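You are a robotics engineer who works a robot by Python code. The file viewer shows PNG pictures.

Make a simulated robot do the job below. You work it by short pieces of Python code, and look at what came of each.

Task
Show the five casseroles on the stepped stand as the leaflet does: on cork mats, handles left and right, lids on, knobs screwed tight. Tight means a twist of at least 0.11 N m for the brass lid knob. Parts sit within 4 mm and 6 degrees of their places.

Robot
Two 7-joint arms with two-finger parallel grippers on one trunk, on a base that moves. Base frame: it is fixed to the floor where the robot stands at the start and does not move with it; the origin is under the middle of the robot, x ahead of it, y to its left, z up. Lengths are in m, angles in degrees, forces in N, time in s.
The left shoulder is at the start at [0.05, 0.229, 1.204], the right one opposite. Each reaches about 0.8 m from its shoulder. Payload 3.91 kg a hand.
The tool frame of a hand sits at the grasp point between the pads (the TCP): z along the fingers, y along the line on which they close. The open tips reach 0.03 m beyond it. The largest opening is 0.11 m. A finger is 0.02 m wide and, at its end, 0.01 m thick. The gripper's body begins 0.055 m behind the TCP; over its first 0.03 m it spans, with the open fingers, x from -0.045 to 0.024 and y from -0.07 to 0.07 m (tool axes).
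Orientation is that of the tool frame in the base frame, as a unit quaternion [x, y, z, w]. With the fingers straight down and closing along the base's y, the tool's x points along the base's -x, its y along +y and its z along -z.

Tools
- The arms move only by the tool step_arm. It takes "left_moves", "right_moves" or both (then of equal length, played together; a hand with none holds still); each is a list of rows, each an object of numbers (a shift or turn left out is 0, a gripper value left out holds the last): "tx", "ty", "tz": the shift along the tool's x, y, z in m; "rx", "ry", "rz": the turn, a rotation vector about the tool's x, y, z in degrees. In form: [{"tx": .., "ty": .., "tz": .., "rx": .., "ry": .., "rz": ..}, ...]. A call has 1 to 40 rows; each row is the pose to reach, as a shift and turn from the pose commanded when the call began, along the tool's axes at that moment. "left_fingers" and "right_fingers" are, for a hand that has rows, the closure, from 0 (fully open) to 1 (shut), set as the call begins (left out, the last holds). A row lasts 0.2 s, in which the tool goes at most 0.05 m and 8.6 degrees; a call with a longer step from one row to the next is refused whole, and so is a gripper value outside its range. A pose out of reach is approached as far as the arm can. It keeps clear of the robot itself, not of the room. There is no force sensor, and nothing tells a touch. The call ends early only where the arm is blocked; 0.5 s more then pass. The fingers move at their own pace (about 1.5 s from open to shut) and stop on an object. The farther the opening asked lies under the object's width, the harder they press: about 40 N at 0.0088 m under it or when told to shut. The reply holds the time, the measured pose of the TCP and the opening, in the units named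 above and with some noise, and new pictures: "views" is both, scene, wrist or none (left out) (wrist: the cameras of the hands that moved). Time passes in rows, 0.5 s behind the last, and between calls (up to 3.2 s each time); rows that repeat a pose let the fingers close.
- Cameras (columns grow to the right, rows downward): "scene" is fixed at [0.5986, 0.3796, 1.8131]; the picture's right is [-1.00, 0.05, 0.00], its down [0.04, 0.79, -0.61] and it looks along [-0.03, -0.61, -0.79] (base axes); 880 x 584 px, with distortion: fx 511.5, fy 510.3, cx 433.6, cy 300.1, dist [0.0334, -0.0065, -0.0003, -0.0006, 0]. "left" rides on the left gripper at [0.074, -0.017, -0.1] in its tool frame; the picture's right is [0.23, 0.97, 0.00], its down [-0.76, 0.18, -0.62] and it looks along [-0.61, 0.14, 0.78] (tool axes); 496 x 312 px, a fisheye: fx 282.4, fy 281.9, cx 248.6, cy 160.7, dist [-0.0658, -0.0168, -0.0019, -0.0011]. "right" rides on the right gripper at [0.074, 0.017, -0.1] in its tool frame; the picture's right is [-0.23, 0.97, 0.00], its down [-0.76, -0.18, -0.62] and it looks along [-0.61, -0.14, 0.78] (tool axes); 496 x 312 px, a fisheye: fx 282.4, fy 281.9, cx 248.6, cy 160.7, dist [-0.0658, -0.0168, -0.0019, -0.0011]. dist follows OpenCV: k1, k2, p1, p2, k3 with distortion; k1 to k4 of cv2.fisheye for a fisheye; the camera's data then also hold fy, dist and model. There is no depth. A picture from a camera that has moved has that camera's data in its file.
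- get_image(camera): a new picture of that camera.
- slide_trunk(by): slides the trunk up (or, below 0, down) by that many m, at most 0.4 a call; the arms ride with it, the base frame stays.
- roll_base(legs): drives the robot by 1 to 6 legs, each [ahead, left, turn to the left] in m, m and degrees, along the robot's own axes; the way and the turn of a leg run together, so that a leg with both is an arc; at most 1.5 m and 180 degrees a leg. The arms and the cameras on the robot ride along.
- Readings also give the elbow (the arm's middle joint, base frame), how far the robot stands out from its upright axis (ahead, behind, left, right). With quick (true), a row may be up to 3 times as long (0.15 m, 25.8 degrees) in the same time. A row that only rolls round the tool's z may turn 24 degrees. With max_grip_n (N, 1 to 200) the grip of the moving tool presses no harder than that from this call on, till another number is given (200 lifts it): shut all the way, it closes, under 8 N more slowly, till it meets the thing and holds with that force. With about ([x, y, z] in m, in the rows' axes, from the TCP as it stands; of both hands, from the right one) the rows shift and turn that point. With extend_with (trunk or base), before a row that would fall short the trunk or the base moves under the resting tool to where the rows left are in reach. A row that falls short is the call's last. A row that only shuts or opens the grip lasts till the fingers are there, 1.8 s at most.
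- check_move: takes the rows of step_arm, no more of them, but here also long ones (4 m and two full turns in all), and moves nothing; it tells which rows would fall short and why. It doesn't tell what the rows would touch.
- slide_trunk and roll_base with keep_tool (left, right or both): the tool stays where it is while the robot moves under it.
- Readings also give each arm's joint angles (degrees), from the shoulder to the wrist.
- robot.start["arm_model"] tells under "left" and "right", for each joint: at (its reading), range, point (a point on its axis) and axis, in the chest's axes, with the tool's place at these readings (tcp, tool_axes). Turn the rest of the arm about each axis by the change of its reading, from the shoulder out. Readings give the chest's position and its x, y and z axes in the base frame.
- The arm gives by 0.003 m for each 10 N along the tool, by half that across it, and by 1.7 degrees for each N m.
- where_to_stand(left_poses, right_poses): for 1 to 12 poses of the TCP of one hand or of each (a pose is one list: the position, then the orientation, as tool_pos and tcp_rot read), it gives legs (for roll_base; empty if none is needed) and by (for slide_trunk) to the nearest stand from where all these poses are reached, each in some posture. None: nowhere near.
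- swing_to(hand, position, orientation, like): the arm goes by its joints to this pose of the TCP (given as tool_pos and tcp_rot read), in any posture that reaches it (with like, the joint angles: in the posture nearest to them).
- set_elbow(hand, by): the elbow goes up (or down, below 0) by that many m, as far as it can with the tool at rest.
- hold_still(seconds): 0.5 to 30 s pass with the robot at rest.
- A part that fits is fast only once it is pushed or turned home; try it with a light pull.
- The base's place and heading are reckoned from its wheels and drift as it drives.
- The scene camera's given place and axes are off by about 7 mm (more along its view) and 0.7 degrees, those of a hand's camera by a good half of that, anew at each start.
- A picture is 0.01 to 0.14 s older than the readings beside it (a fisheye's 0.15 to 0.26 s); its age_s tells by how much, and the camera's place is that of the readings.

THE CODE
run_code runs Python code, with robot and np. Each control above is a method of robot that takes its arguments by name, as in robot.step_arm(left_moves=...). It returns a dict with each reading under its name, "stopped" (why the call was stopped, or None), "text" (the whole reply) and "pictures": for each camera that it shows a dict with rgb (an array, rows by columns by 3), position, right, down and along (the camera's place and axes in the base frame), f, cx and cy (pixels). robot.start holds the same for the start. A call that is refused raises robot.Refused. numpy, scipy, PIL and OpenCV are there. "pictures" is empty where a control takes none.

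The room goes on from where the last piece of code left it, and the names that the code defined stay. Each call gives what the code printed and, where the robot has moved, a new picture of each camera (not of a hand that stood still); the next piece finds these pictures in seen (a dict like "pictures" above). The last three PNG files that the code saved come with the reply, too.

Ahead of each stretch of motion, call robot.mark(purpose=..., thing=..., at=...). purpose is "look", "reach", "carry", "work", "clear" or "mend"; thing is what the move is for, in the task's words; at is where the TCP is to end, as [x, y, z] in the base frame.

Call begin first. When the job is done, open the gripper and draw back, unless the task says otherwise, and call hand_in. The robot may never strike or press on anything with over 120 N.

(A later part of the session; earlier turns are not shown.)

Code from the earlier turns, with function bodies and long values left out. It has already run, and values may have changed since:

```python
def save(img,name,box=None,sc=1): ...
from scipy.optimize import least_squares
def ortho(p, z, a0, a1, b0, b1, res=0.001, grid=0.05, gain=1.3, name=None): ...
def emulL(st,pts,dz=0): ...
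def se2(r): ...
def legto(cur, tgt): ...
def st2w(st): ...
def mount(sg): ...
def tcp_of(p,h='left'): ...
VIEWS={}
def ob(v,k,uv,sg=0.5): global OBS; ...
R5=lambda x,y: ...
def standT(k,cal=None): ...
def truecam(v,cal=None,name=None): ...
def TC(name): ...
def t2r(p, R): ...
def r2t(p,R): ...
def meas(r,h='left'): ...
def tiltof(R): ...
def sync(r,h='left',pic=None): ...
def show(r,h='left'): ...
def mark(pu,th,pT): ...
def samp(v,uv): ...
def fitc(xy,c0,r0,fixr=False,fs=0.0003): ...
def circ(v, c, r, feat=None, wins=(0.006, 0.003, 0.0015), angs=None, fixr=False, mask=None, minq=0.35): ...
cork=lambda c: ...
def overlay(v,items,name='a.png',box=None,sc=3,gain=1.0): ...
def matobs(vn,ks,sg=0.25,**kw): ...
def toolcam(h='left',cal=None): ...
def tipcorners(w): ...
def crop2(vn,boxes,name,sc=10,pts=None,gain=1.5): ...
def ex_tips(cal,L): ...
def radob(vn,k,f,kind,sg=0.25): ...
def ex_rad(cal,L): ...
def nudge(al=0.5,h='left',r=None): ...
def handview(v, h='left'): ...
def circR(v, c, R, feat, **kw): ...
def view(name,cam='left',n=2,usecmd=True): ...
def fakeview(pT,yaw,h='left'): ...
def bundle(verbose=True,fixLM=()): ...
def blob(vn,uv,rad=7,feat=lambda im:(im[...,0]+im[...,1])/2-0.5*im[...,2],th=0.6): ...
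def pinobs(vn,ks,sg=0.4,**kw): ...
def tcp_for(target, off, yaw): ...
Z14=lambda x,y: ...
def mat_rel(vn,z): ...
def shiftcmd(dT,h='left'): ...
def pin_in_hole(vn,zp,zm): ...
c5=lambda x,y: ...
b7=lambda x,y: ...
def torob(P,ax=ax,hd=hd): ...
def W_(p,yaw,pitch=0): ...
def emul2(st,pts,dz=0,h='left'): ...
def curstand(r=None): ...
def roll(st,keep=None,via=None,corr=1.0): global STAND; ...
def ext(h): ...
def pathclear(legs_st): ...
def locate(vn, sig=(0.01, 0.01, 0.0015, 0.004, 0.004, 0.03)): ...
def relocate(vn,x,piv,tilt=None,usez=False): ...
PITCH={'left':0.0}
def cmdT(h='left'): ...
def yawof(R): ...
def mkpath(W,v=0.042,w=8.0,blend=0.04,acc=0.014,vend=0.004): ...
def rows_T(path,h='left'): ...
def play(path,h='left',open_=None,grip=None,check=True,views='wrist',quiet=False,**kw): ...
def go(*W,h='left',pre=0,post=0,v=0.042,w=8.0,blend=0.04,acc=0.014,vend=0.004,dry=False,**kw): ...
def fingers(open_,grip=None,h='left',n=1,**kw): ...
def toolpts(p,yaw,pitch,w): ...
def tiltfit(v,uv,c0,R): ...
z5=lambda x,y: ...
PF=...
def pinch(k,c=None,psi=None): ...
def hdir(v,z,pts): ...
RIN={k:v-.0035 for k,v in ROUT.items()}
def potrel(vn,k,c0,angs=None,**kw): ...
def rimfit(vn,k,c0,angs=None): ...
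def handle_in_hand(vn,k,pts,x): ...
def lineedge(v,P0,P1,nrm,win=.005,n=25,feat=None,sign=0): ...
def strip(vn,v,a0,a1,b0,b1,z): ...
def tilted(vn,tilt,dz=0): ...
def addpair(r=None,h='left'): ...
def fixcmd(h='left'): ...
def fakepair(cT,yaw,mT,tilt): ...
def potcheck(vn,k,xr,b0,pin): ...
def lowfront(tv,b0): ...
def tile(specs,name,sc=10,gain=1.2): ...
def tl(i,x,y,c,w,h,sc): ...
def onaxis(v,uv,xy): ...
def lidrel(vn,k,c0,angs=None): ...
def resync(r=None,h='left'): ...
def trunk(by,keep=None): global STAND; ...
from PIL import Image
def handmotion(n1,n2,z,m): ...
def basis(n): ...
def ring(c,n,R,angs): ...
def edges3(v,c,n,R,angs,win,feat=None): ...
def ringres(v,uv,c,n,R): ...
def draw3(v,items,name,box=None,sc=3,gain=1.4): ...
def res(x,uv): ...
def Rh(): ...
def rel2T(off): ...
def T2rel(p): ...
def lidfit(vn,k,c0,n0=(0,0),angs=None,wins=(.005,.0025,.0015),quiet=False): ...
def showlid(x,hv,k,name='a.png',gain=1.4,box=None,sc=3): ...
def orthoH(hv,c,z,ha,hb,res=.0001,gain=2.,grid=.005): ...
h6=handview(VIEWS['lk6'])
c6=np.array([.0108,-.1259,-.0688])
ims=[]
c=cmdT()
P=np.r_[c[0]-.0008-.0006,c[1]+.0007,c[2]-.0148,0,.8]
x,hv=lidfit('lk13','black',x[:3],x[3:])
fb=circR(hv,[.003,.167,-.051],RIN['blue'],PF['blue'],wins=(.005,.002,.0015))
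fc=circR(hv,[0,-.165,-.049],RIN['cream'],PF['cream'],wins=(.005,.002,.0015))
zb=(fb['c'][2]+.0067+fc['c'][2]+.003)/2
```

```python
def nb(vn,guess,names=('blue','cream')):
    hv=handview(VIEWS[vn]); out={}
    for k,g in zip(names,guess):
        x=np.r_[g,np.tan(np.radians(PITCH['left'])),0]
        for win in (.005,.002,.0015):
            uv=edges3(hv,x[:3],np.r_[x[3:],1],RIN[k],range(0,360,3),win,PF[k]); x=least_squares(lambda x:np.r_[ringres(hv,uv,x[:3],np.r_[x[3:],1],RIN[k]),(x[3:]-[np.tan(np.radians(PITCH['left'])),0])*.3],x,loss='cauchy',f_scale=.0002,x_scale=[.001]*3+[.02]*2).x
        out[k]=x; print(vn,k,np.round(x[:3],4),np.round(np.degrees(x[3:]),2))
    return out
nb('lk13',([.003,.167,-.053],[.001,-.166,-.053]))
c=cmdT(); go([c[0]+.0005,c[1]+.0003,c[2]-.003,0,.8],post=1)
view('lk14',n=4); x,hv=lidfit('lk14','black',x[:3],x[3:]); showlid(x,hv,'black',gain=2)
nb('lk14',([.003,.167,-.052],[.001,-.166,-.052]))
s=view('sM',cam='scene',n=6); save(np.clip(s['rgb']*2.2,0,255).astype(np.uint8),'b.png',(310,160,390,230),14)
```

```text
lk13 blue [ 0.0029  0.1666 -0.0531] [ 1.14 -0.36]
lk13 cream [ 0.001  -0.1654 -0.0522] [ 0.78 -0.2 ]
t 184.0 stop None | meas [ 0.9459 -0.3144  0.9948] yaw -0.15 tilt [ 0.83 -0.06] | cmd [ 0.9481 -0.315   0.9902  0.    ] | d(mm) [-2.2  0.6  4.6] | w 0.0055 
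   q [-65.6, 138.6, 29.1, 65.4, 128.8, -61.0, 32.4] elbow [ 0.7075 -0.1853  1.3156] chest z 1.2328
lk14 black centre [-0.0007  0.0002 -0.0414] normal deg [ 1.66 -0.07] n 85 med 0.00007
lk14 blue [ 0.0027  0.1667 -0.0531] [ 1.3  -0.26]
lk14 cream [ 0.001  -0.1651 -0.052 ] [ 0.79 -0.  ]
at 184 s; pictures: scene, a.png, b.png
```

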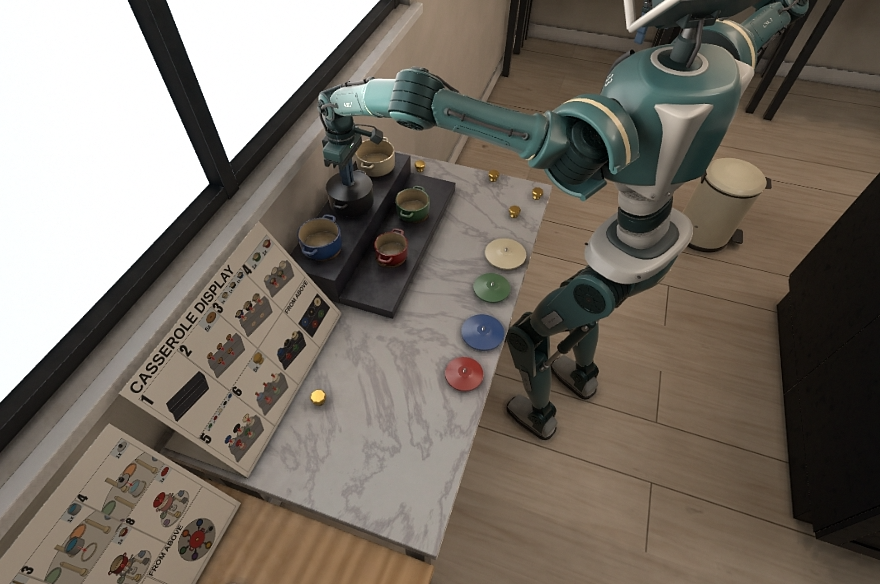

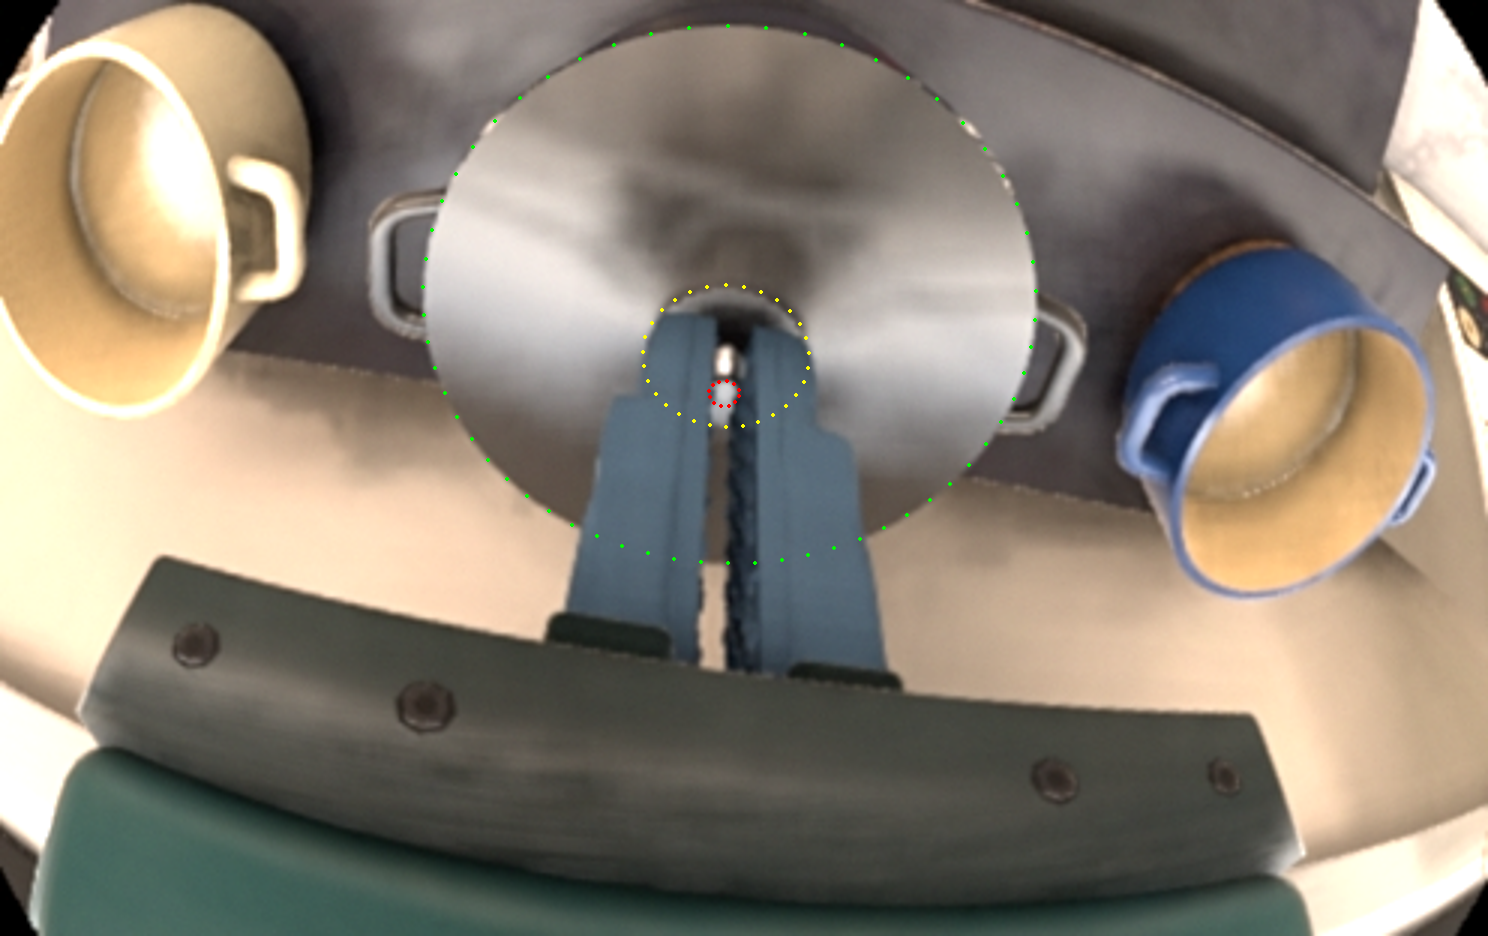

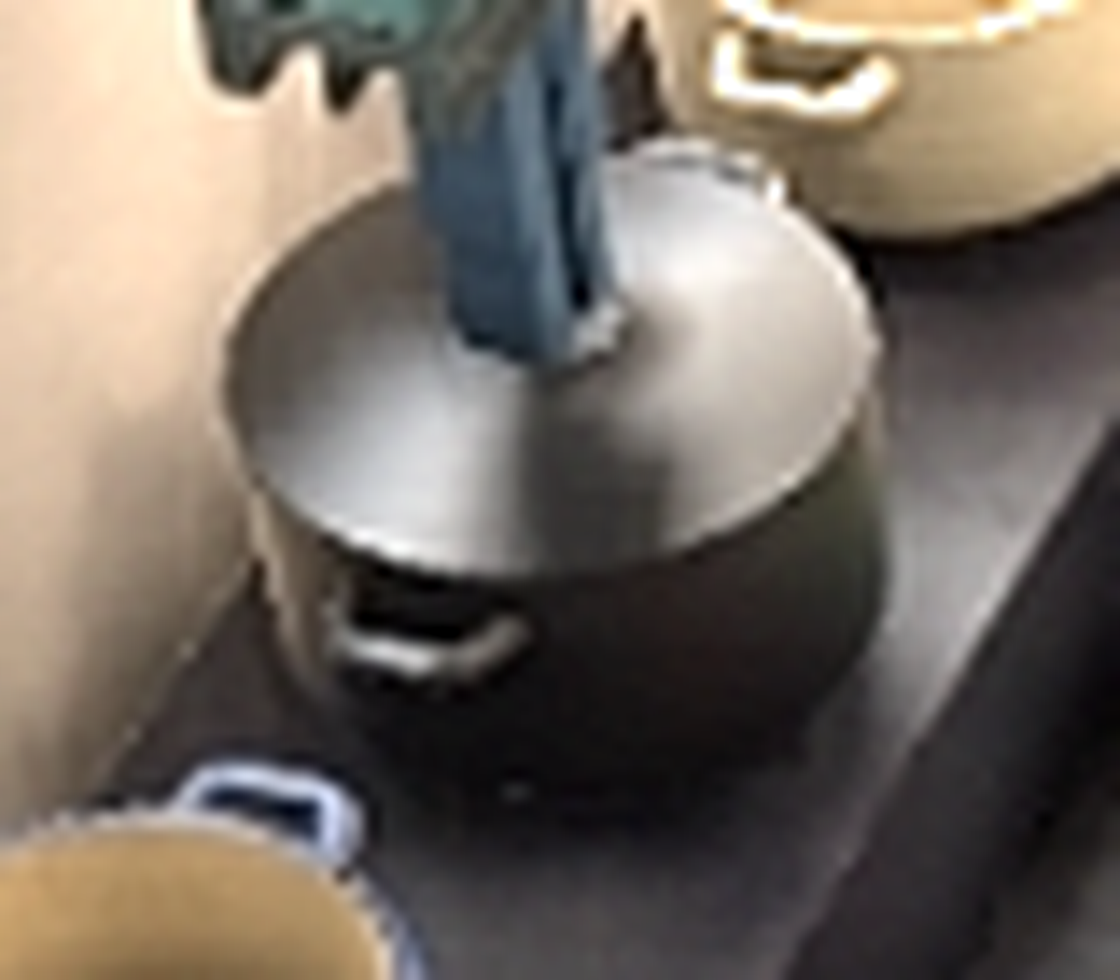

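```python
c=cmdT(); mark('clear','black lid',[c[0],c[1],c[2]+.02])
play(np.array([[c[0],c[1],c[2]+z,0,p] for z,p in ((.004,.8),(.0055,.8),(.008,.6),(.014,.3),(.02,0),(.021,0))]),open_=.024)
addpair()
view('lk15',n=4); x,hv=lidfit('lk15','black',[-.001,0,-.056]); showlid(x,hv,'black',gain=2)
o=nb('lk15',([.002,.167,-.068],[.001,-.166,-.066]))
zb=(o['blue'][2]+.0067+o['cream'][2]+.003)/2; print('pot rim z',zb,'lid above',x[2]-zb)
Image.fromarray(np.hstack([np.array(orthoH(hv,[0,s*.068,0],zb-.006,.025,.0175))[:500,:350] for s in (1,-1)])).save('b.png')
```

```text
t 185.4 stop None | meas [ 0.9458 -0.3157  1.0114] yaw -0.04 tilt [ 0.27 -0.18] | cmd [ 0.9481 -0.315   1.0112  0.    ] | d(mm) [-2.3 -0.7  0.2] | w 0.0242 
   q [-63.5, 138.1, 29.2, 65.7, 129.0, -63.3, 32.2] elbow [ 0.7093 -0.1789  1.3215] chest z 1.2327
lk15 black centre [-0.0005  0.0002 -0.0561] normal deg [ 1.28 -0.24] n 79 med 0.00010
lk15 blue [ 0.0031  0.1667 -0.0677] [ 0.7  -0.46]
lk15 cream [ 0.001  -0.1653 -0.0671] [ 0.32 -0.32]
pot rim z -0.06257584010031542 lid above 0.00652545175313593
at 185 s; pictures: scene, left, a.png, b.png
```

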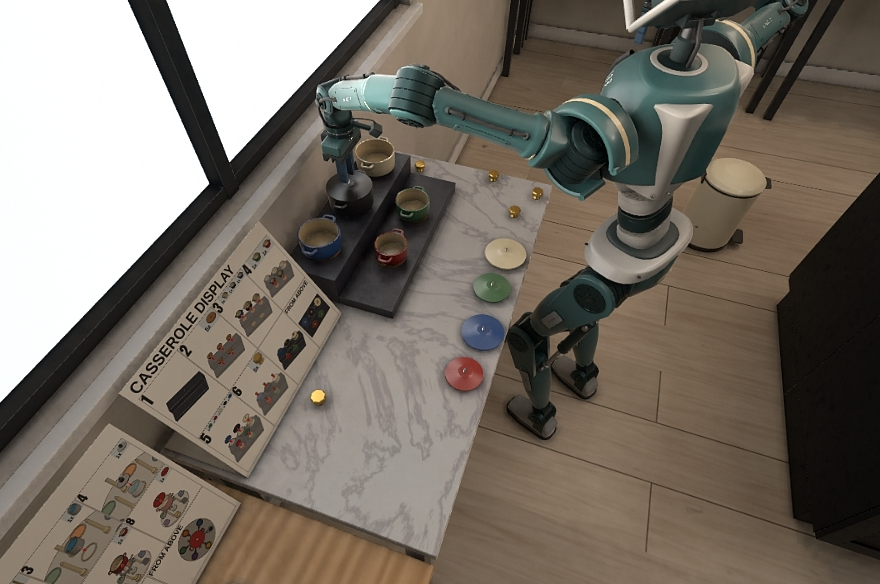

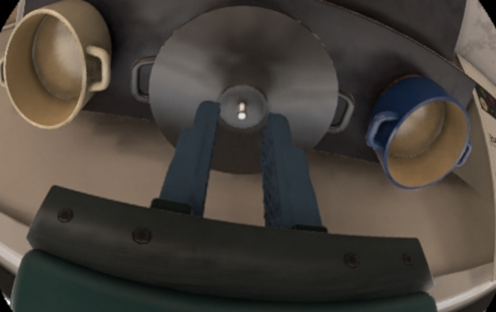

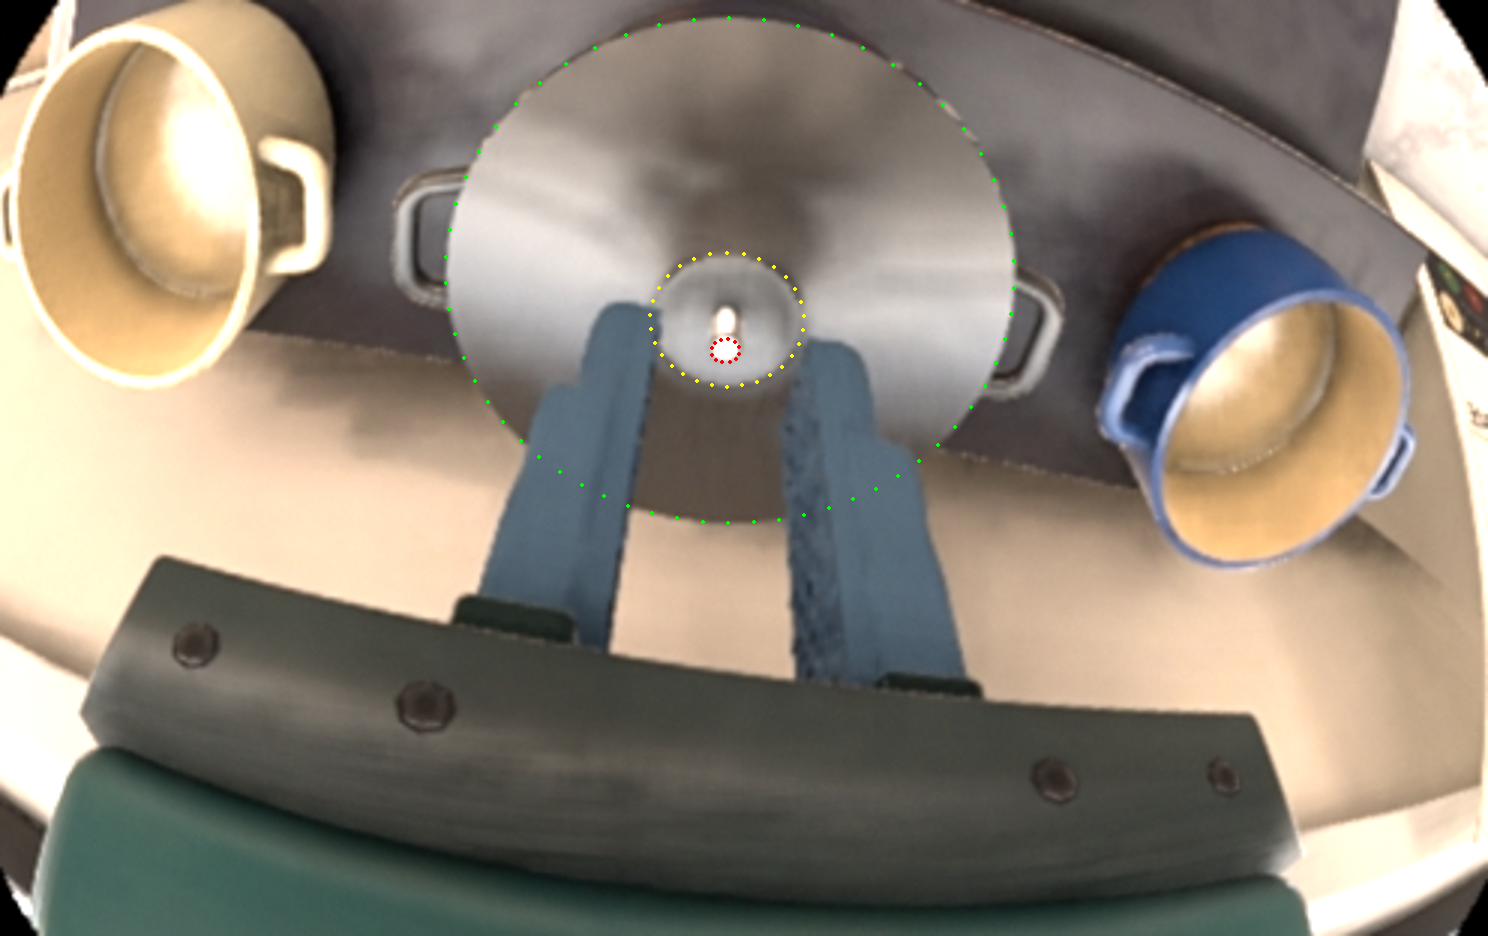

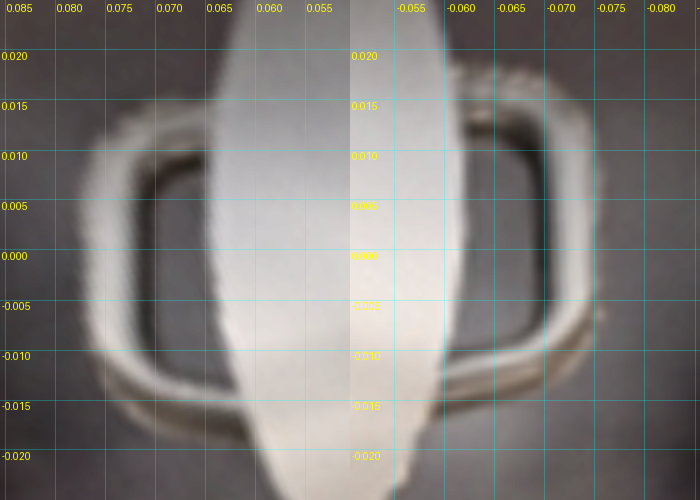

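```python
fixcmd()
mark('mend','blue casserole',[.951,-.149,.955])
go([.94,-.28,1.022,-15],[.935,-.20,1.022,-62],[.949,-.149,1.018,-90],post=1,open_=.11,w=12)
addpair()
view('pb1',n=4); hv=handview(VIEWS['pb1'])
o=nb('pb1',([0,.002,-.077],),('blue',))
save(np.clip(VIEWS['pb1']['rgb']*1.8,0,255).astype(np.uint8),'a.png',None,3)
save(np.clip(VIEWS['pb1']['rgb']*2.5,0,255).astype(np.uint8),'b.png',(170,165,310,235),10)
```

```text
fix z mm -0.2 tilt deg [-0.02 -0.  ] z res [ 0.6 -0.6  1.6 -0.5 -1.5  0.4]
Traceback (most recent call last):
  File "code123", line 3, in <module>
    go([.94,-.28,1.022,-15],[.935,-.20,1.022,-62],[.949,-.149,1.018,-90],post=1,open_=.11,w=12)
    ~~^^^^^^^^^^^^^^^^^^^^^^^^^^^^^^^^^^^^^^^^^^^^^^^^^^^^^^^^^^^^^^^^^^^^^^^^^^^^^^^^^^^^^^^^^
  File "code50", line 60, in go
    return play(path,h,**kw)
  File "code50", line 47, in play
    r=robot.step_arm(views=views,**a,**kw); LAST['r']=r
Refused: row 3 steps farther than a row can; nothing moved
at 185 s; pictures: scene
```

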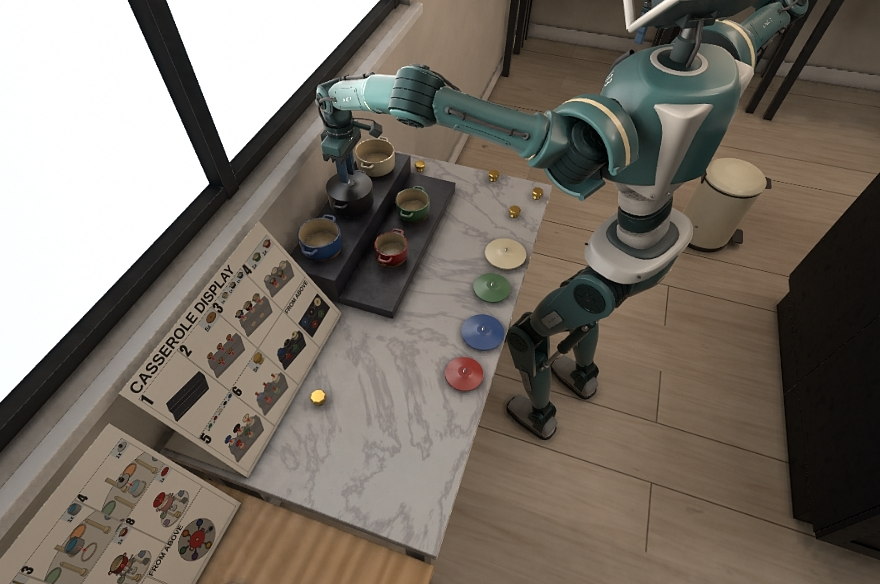

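```python
go([.946,-.305,1.024,-4],[.935,-.21,1.024,-55],[.949,-.149,1.018,-90],post=1,open_=.11,w=8,blend=.02)
addpair()
view('pb1',n=4); hv=handview(VIEWS['pb1'])
o=nb('pb1',([0,.002,-.077],),('blue',))
save(np.clip(VIEWS['pb1']['rgb']*1.8,0,255).astype(np.uint8),'a.png',None,3)
save(np.clip(VIEWS['pb1']['rgb']*2.5,0,255).astype(np.uint8),'b.png',(170,165,310,235),10)
```

```text
t 188.6 stop None | meas [ 0.9466 -0.1493  1.018 ] yaw -90.14 tilt [-0.06 -0.1 ] | cmd [  0.949  -0.149   1.018 -90.   ] | d(mm) [-2.4 -0.3  0. ] | w 0.1099 
   q [-58.1, 118.6, 29.3, 62.7, 119.4, -70.0, -73.4] elbow [ 0.6712 -0.0814  1.3007] chest z 1.2327
pb1 blue [ 0.0004  0.0025 -0.0743] [1.05 0.01]
at 189 s; pictures: scene, left, a.png, b.png
```

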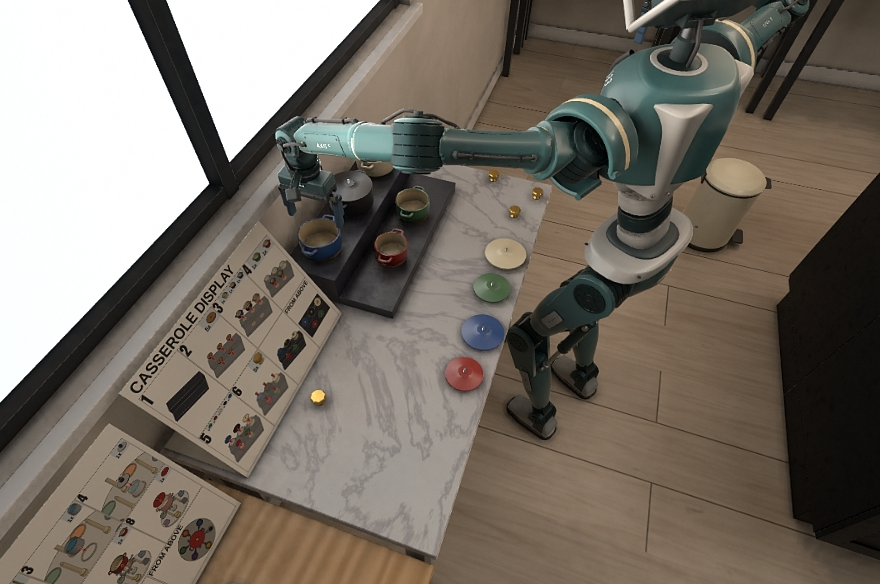

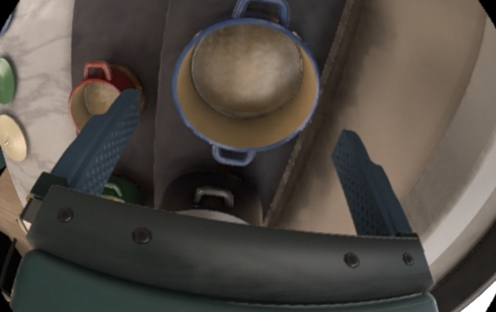

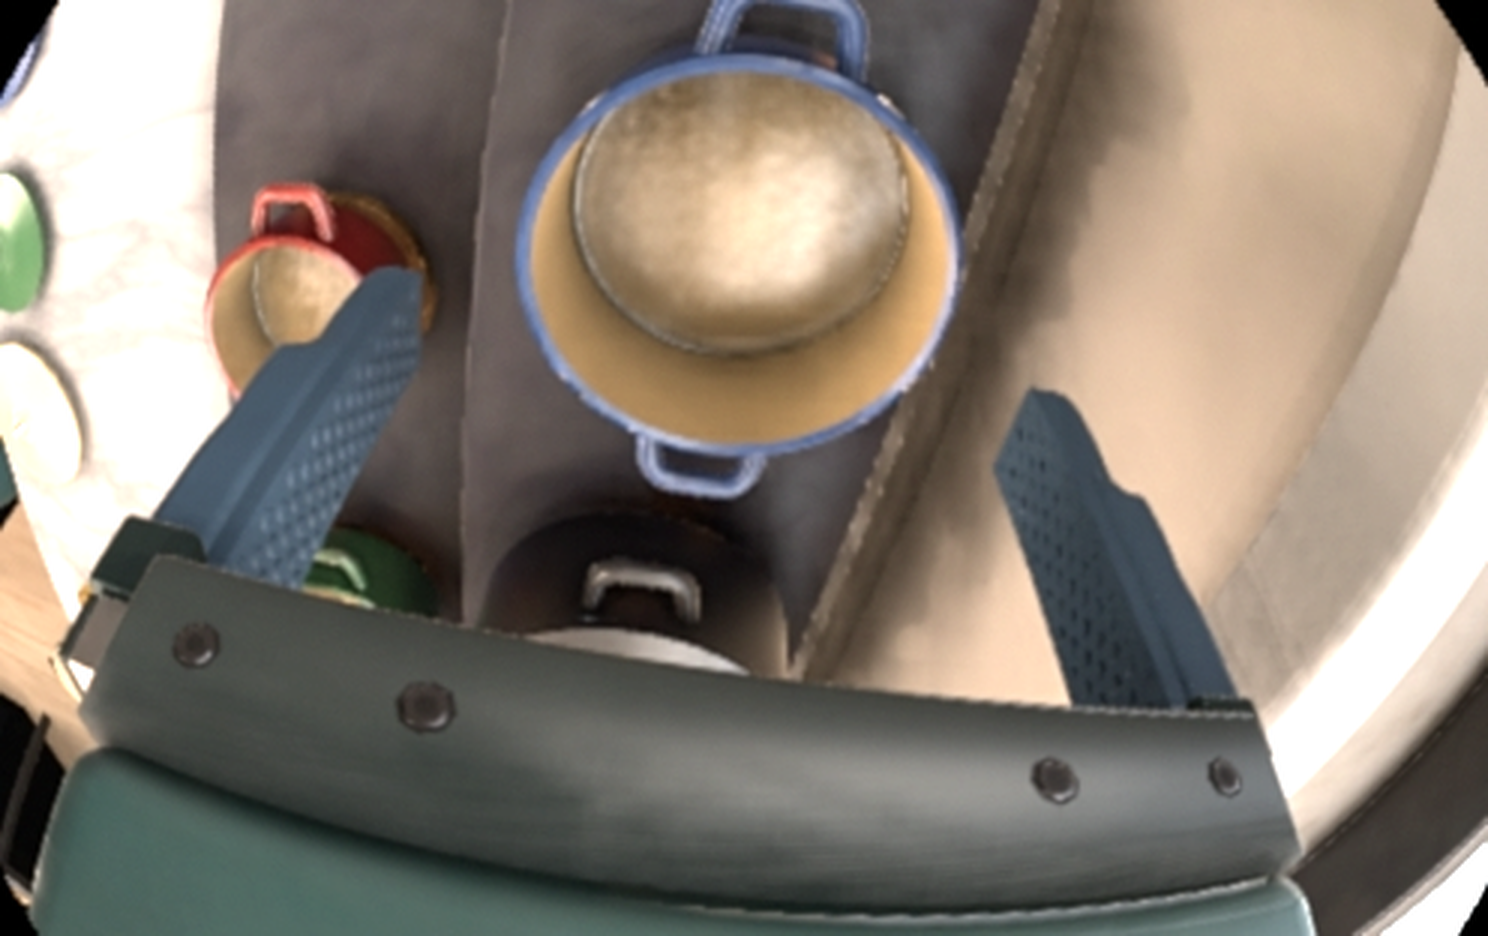

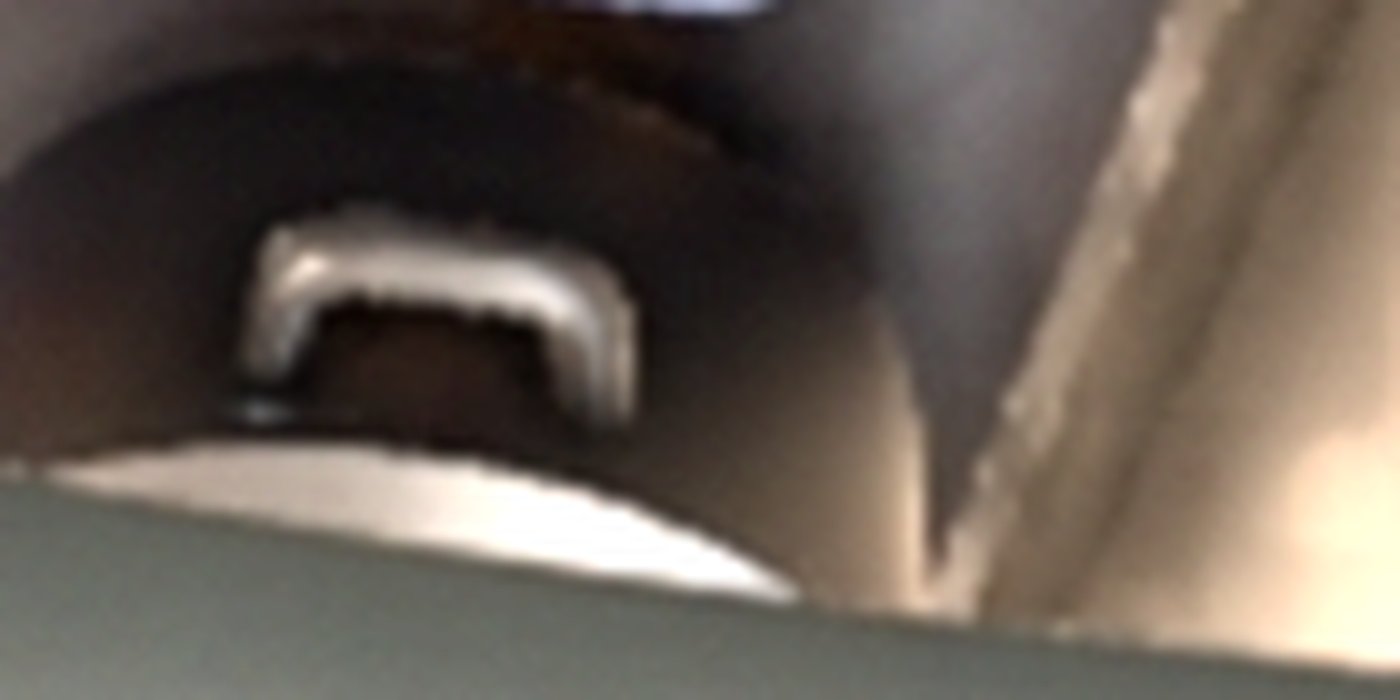

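```python
xb=o['blue']; hv=handview(VIEWS['pb1'])
for dz in (-.051,-.053,-.049):
    z=xb[2]+dz
    e=lineedge(hv,[-.04,-.073,z],[.08,-.073,z],[0,1,0],win=.006,n=40,sign=1); e2=lineedge(hv,[.06,.063,z],[.12,.063,z],[0,1,0],win=.006,n=20,sign=1); e3=lineedge(hv,[-.05,.063,z],[-.0,.063,z],[0,1,0],win=.006,n=20,sign=1)
    pf=np.polyfit(e[:,0],e[:,1],1); eb=np.r_[e2,e3]; pb=np.polyfit(eb[:,0],eb[:,1],1)
    print(dz,'front',pf[1],np.degrees(pf[0]),'back',pb[1],np.degrees(pb[0]),'width',pb[1]-pf[1],'pot from front',xb[1]-pf[1], 'from mid',xb[1]-(pf[1]+pb[1])/2)
z=xb[2]-.051
ortho(hv,z,-.07,.13,-.10,.10,res=.0002,grid=.01,gain=2,name='a.png')
Image.fromarray(np.hstack([np.array(orthoH(hv,[s*.06,0.0025,0],xb[2]-.005,.0175,.025))[:350,:500] for s in (1,-1)])).save('b.png')
```

```text
-0.051 front -0.07027395121951219 -0.13478482765941682 back 0.06489616946354884 -0.11665326135363892 width 0.13517012068306103 pot from front 0.07281994877148944 from mid 0.005234888429958924
-0.053 front -0.07078190243902438 -0.14065415141441506 back 0.06554020357634115 -0.07792856503789504 width 0.13632210601536554 pot from front 0.07332789999100163 from mid 0.005166846983318868
-0.049 front -0.06976043902439023 -0.13625215859816936 back 0.0643766712517194 -0.17395219331676048 width 0.13413711027610964 pot from front 0.07230643657636748 from mid 0.0052378814383126655
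at 189 s; pictures: a.png, b.png
```

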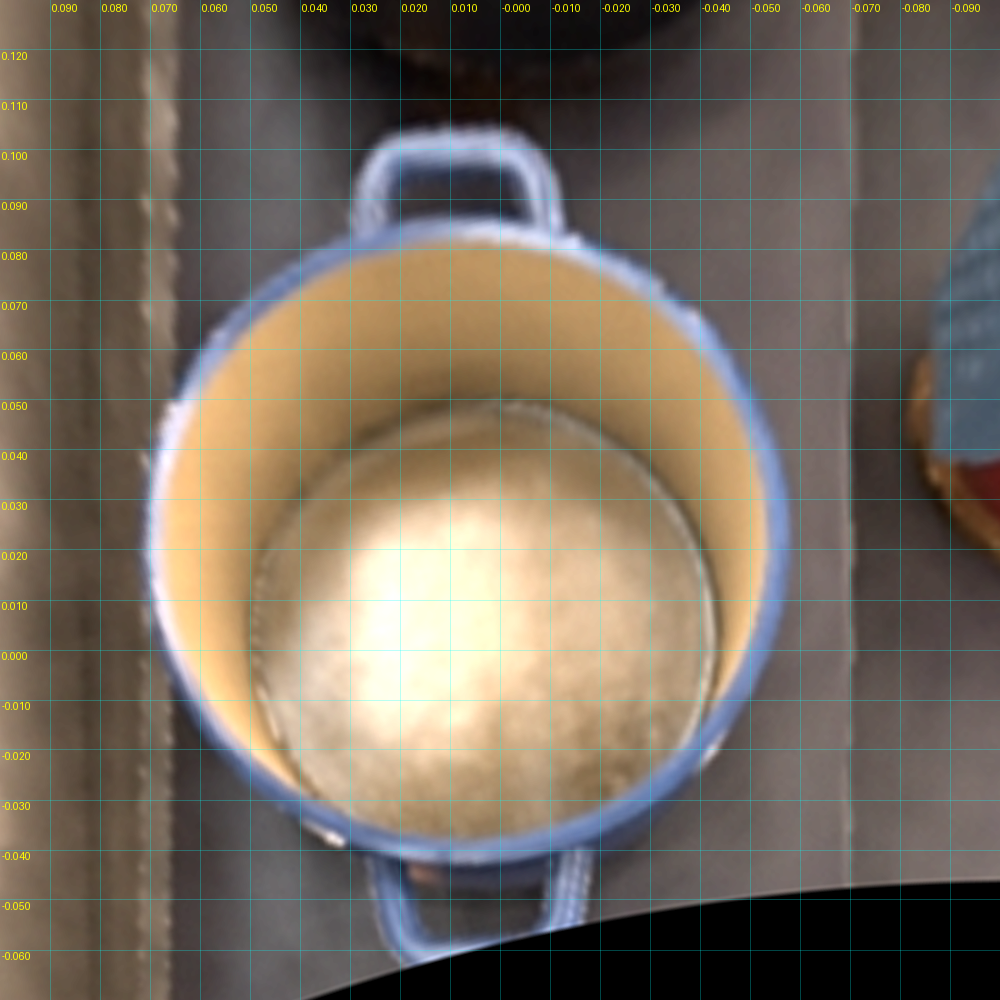

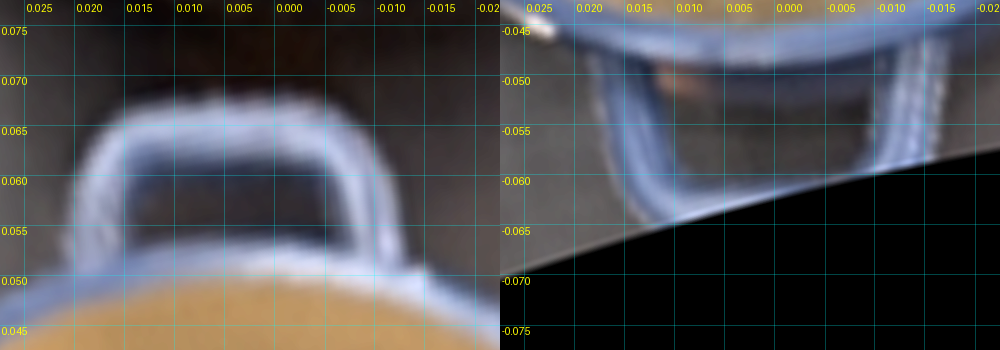

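```python
P=np.r_[rel2T([0.0,.0012,-.0593]),-90]; mark('mend','blue casserole',P)
go(P,post=1,v=.025,acc=.01)
def upfront(vn,x,h,a0=-.04,a1=.07):
    hv=handview(VIEWS[vn]); z=x[2]-h
    e=lineedge(hv,[a0,x[1]-.072,z],[a1,x[1]-.072,z],[0,1,0],win=.006,n=40,sign=1); return e
view('pb2',n=4); hv=handview(VIEWS['pb2'])
A2=[a for a in range(0,360,3) if not(60<a<105 or 255<a<300)]
def potfit(vn,k,g,angs=A2):
    hv=handview(VIEWS[vn]); x=np.r_[g,0,0]
    for win in (.005,.002,.0015):
        uv=edges3(hv,x[:3],np.r_[x[3:],1],RIN[k],angs,win,PF[k]); o=least_squares(lambda x:np.r_[ringres(hv,uv,x[:3],np.r_[x[3:],1],RIN[k]),x[3:]*.3],x,loss='cauchy',f_scale=.0002,x_scale=[.001]*3+[.02]*2); x=o.x
    print(vn,k,np.round(x[:3],4),np.round(np.degrees(x[3:]),2),(abs(o.fun)<.0004).sum()); return x
xb=potfit('pb2','blue',[0,.001,-.015]); e=upfront('pb2',xb,.051); print(np.round(e[::2,:2].T,4))
draw3(hv,[(ring(xb[:3],np.r_[xb[3:],1],RIN['blue'],range(0,360,6)),(0,255,0)),(e,(255,0,0))],'a.png',gain=1.8)
```

```text
t 190.0 stop None | meas [ 0.9492 -0.1496  0.9575] yaw -89.98 tilt [0. 0.] | cmd [  0.9502  -0.149    0.9587 -90.    ] | d(mm) [-1.  -0.6 -1.2] | w 0.1099 
   q [-66.7, 122.5, 24.7, 59.4, 128.0, -60.6, -77.1] elbow [ 0.6861 -0.1067  1.284 ] chest z 1.2327
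pb2 blue [ 0.0011  0.001  -0.0166] [ 0.64 -0.  ] 93
[[-0.04   -0.0344 -0.0287 -0.0231 -0.0174 -0.0118 -0.0062 -0.0005  0.0051  0.0108  0.0164  0.0221  0.0277  0.0333  0.039   0.0446  0.0503  0.0559
   0.0615  0.0672]
 [-0.071  -0.0714 -0.0718 -0.0712 -0.0717 -0.0721 -0.0712 -0.0718 -0.0714 -0.0672 -0.0674 -0.0673 -0.0673 -0.0674 -0.0699 -0.0714 -0.0716 -0.0718
  -0.0715 -0.0717]]
at 190 s; pictures: scene, left, a.png
```

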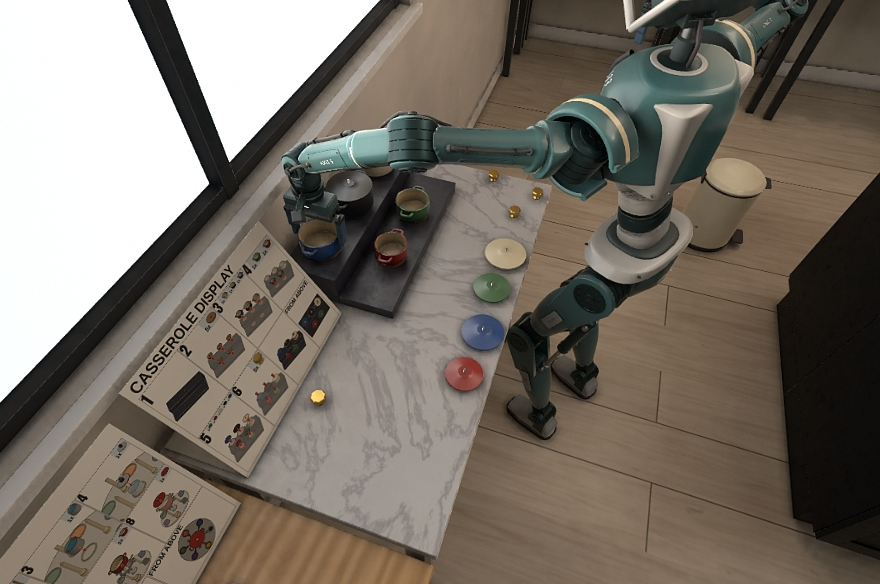

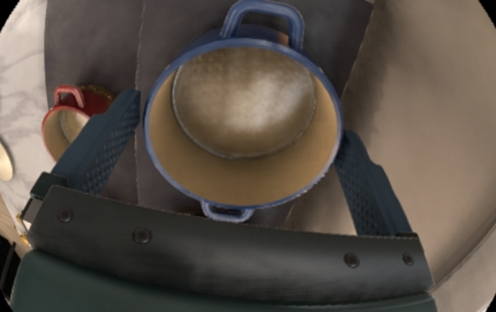

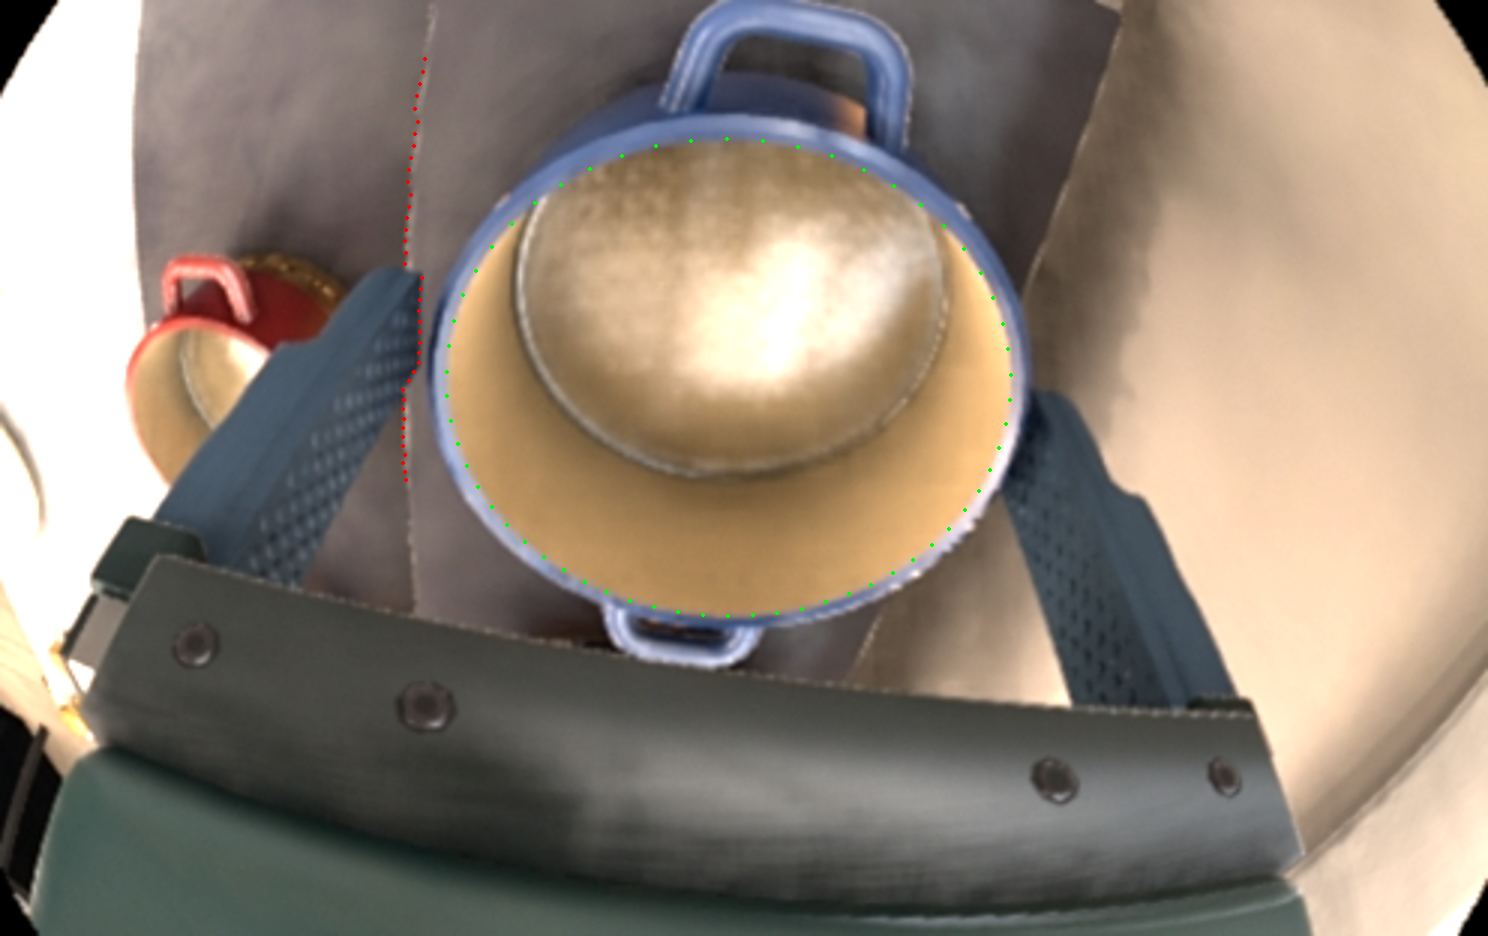

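```python
P=np.r_[rel2T([0.0005,-.0015,0]),-90]; mark('mend','blue casserole',P)
go(P,post=3,open_=0.0,grip=15)
view('pb3',n=4); hv=handview(VIEWS['pb3'])
xb=potfit('pb3','blue',[0,0,-.0166]); e=upfront('pb3',xb,.051); m_=(e[:,0]<0)|(e[:,0]>.045); print('front',np.median(e[m_,1]),'off mm',(xb[1]-np.median(e[m_,1])-.0705)*1000)
draw3(hv,[(ring(xb[:3],np.r_[xb[3:],1],RIN['blue'],range(0,360,6)),(0,255,0)),(e,(255,0,0))],'a.png',gain=1.8)
```

```text
t 191.4 stop None | meas [ 0.9482 -0.1502  0.9579] yaw -89.98 tilt [ 0.1  -0.06] | cmd [  0.9487  -0.1495   0.9587 -90.    ] | d(mm) [-0.5 -0.7 -0.8] | w 0.0976 
   q [-66.0, 122.0, 24.4, 60.5, 127.5, -60.3, -76.6] elbow [ 0.6852 -0.0988  1.2865] chest z 1.2327
pb3 blue [ 0.0001  0.0001 -0.0162] [0.75 0.  ] 93
front -0.07005490733749993 off mm -0.3599999999999992
at 191 s; pictures: scene, left, a.png
```

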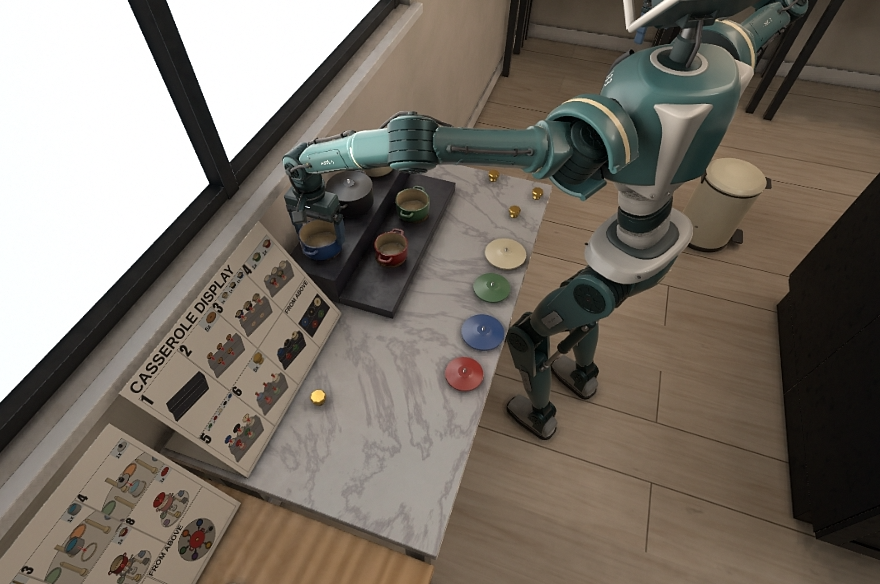

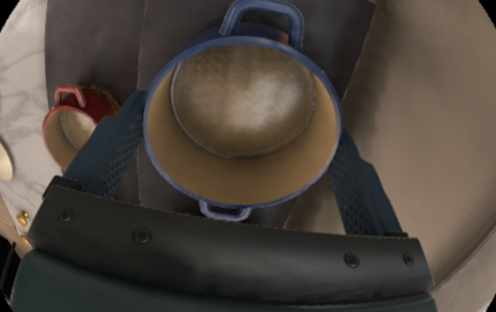

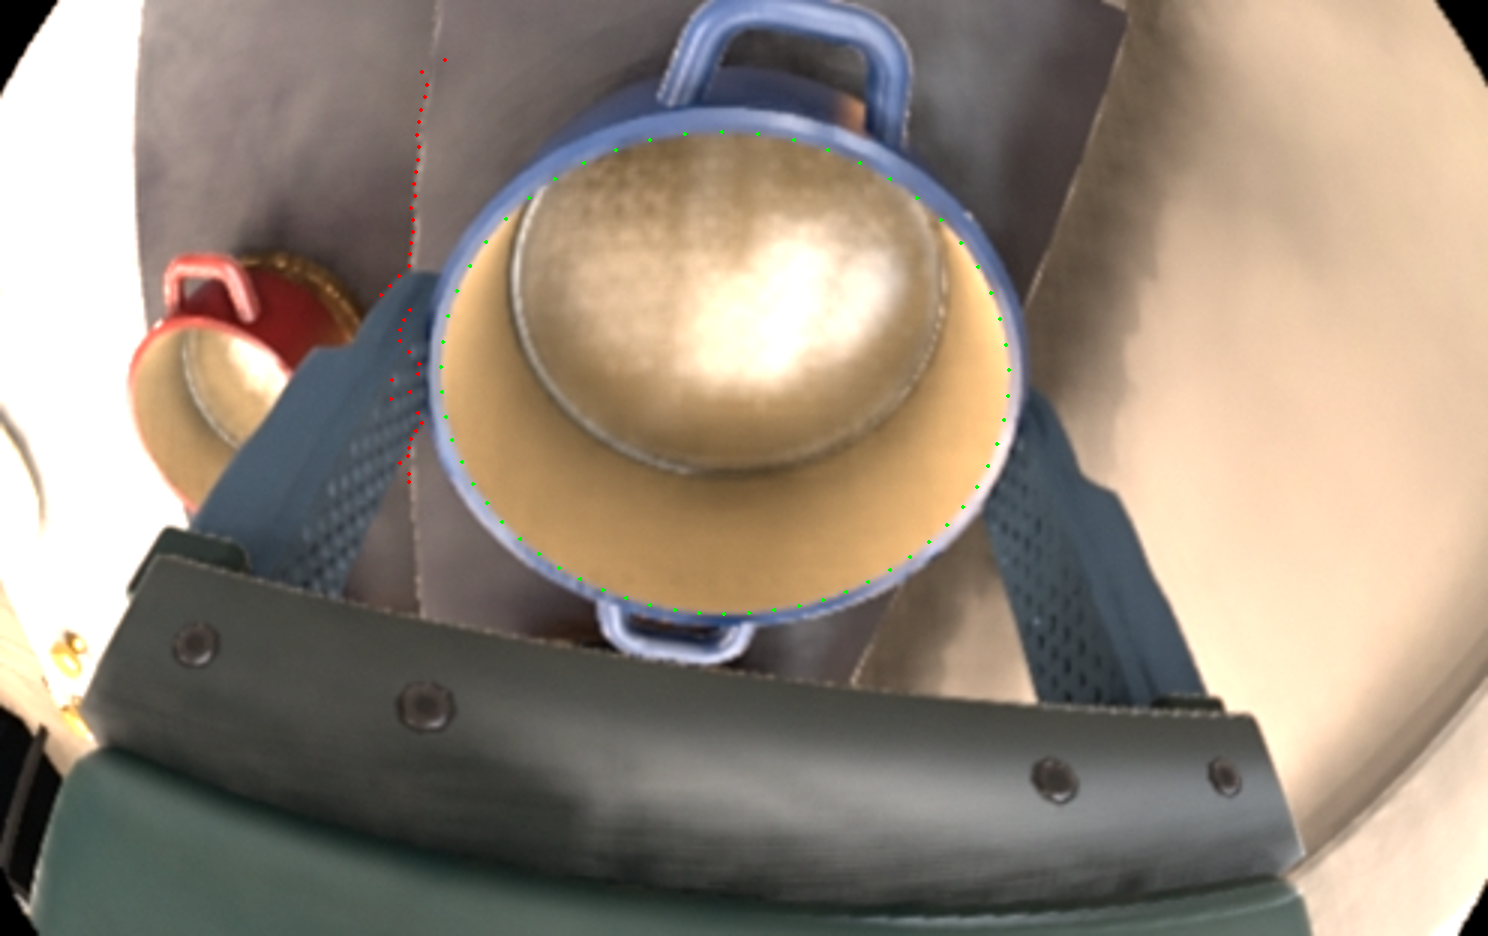

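```python
c=cmdT(); mark('mend','red casserole',[.807,-.231,.89])
pth=go([c[0],c[1],1.0,-90],[.84,-.195,.998,-90],[.807,-.231,.96,-90],[.807,-.231,.94,-90],post=1,pre=2,blend=.025,dry=True)
play(pth,open_=.11)
addpair()
view('pr1',n=4); hv=handview(VIEWS['pr1'])
xr=potfit('pr1','red',[0.001,0,-.066],angs=range(0,360,3))
z=xr[2]-.044
e=lineedge(hv,[-.05,-.07,z],[.09,-.07,z],[0,1,0],win=.006,n=40,sign=-1); pf=np.polyfit(e[:,0],e[:,1],1); print('front',pf[1],np.degrees(pf[0]),'off mm',(xr[1]-pf[1]-.0705)*1000,'T',rel2T(xr[:3]))
draw3(hv,[(ring(xr[:3],np.r_[xr[3:],1],RIN['red'],range(0,360,6)),(0,255,0)),(e,(255,0,0))],'a.png',gain=1.8)
ortho(hv,xr[2]-.004,-.07,.07,-.07,.07,res=.00015,grid=.01,gain=2,name='b.png')
s=view('sN',cam='scene',n=6)
```

```text
12 every row is in reach
t 194.2 stop None | meas [ 0.8067 -0.2322  0.9385] yaw -89.98 tilt [0.16 0.03] | cmd [  0.807  -0.231   0.94  -90.   ] | d(mm) [-0.3 -1.2 -1.5] | w 0.1096 
   q [-44.0, 117.1, 8.9, 105.0, 102.5, -49.2, -38.2] elbow [ 0.6456 -0.0622  1.3212] chest z 1.2322
pr1 red [-0.0021 -0.0027 -0.0656] [0.48 0.  ] 106
front -0.06833593984962406 -0.07133970742380598 off mm -4.892083328298019 T [ 0.8043 -0.2289  0.8744]
at 194 s; pictures: scene, left, a.png, b.png
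```

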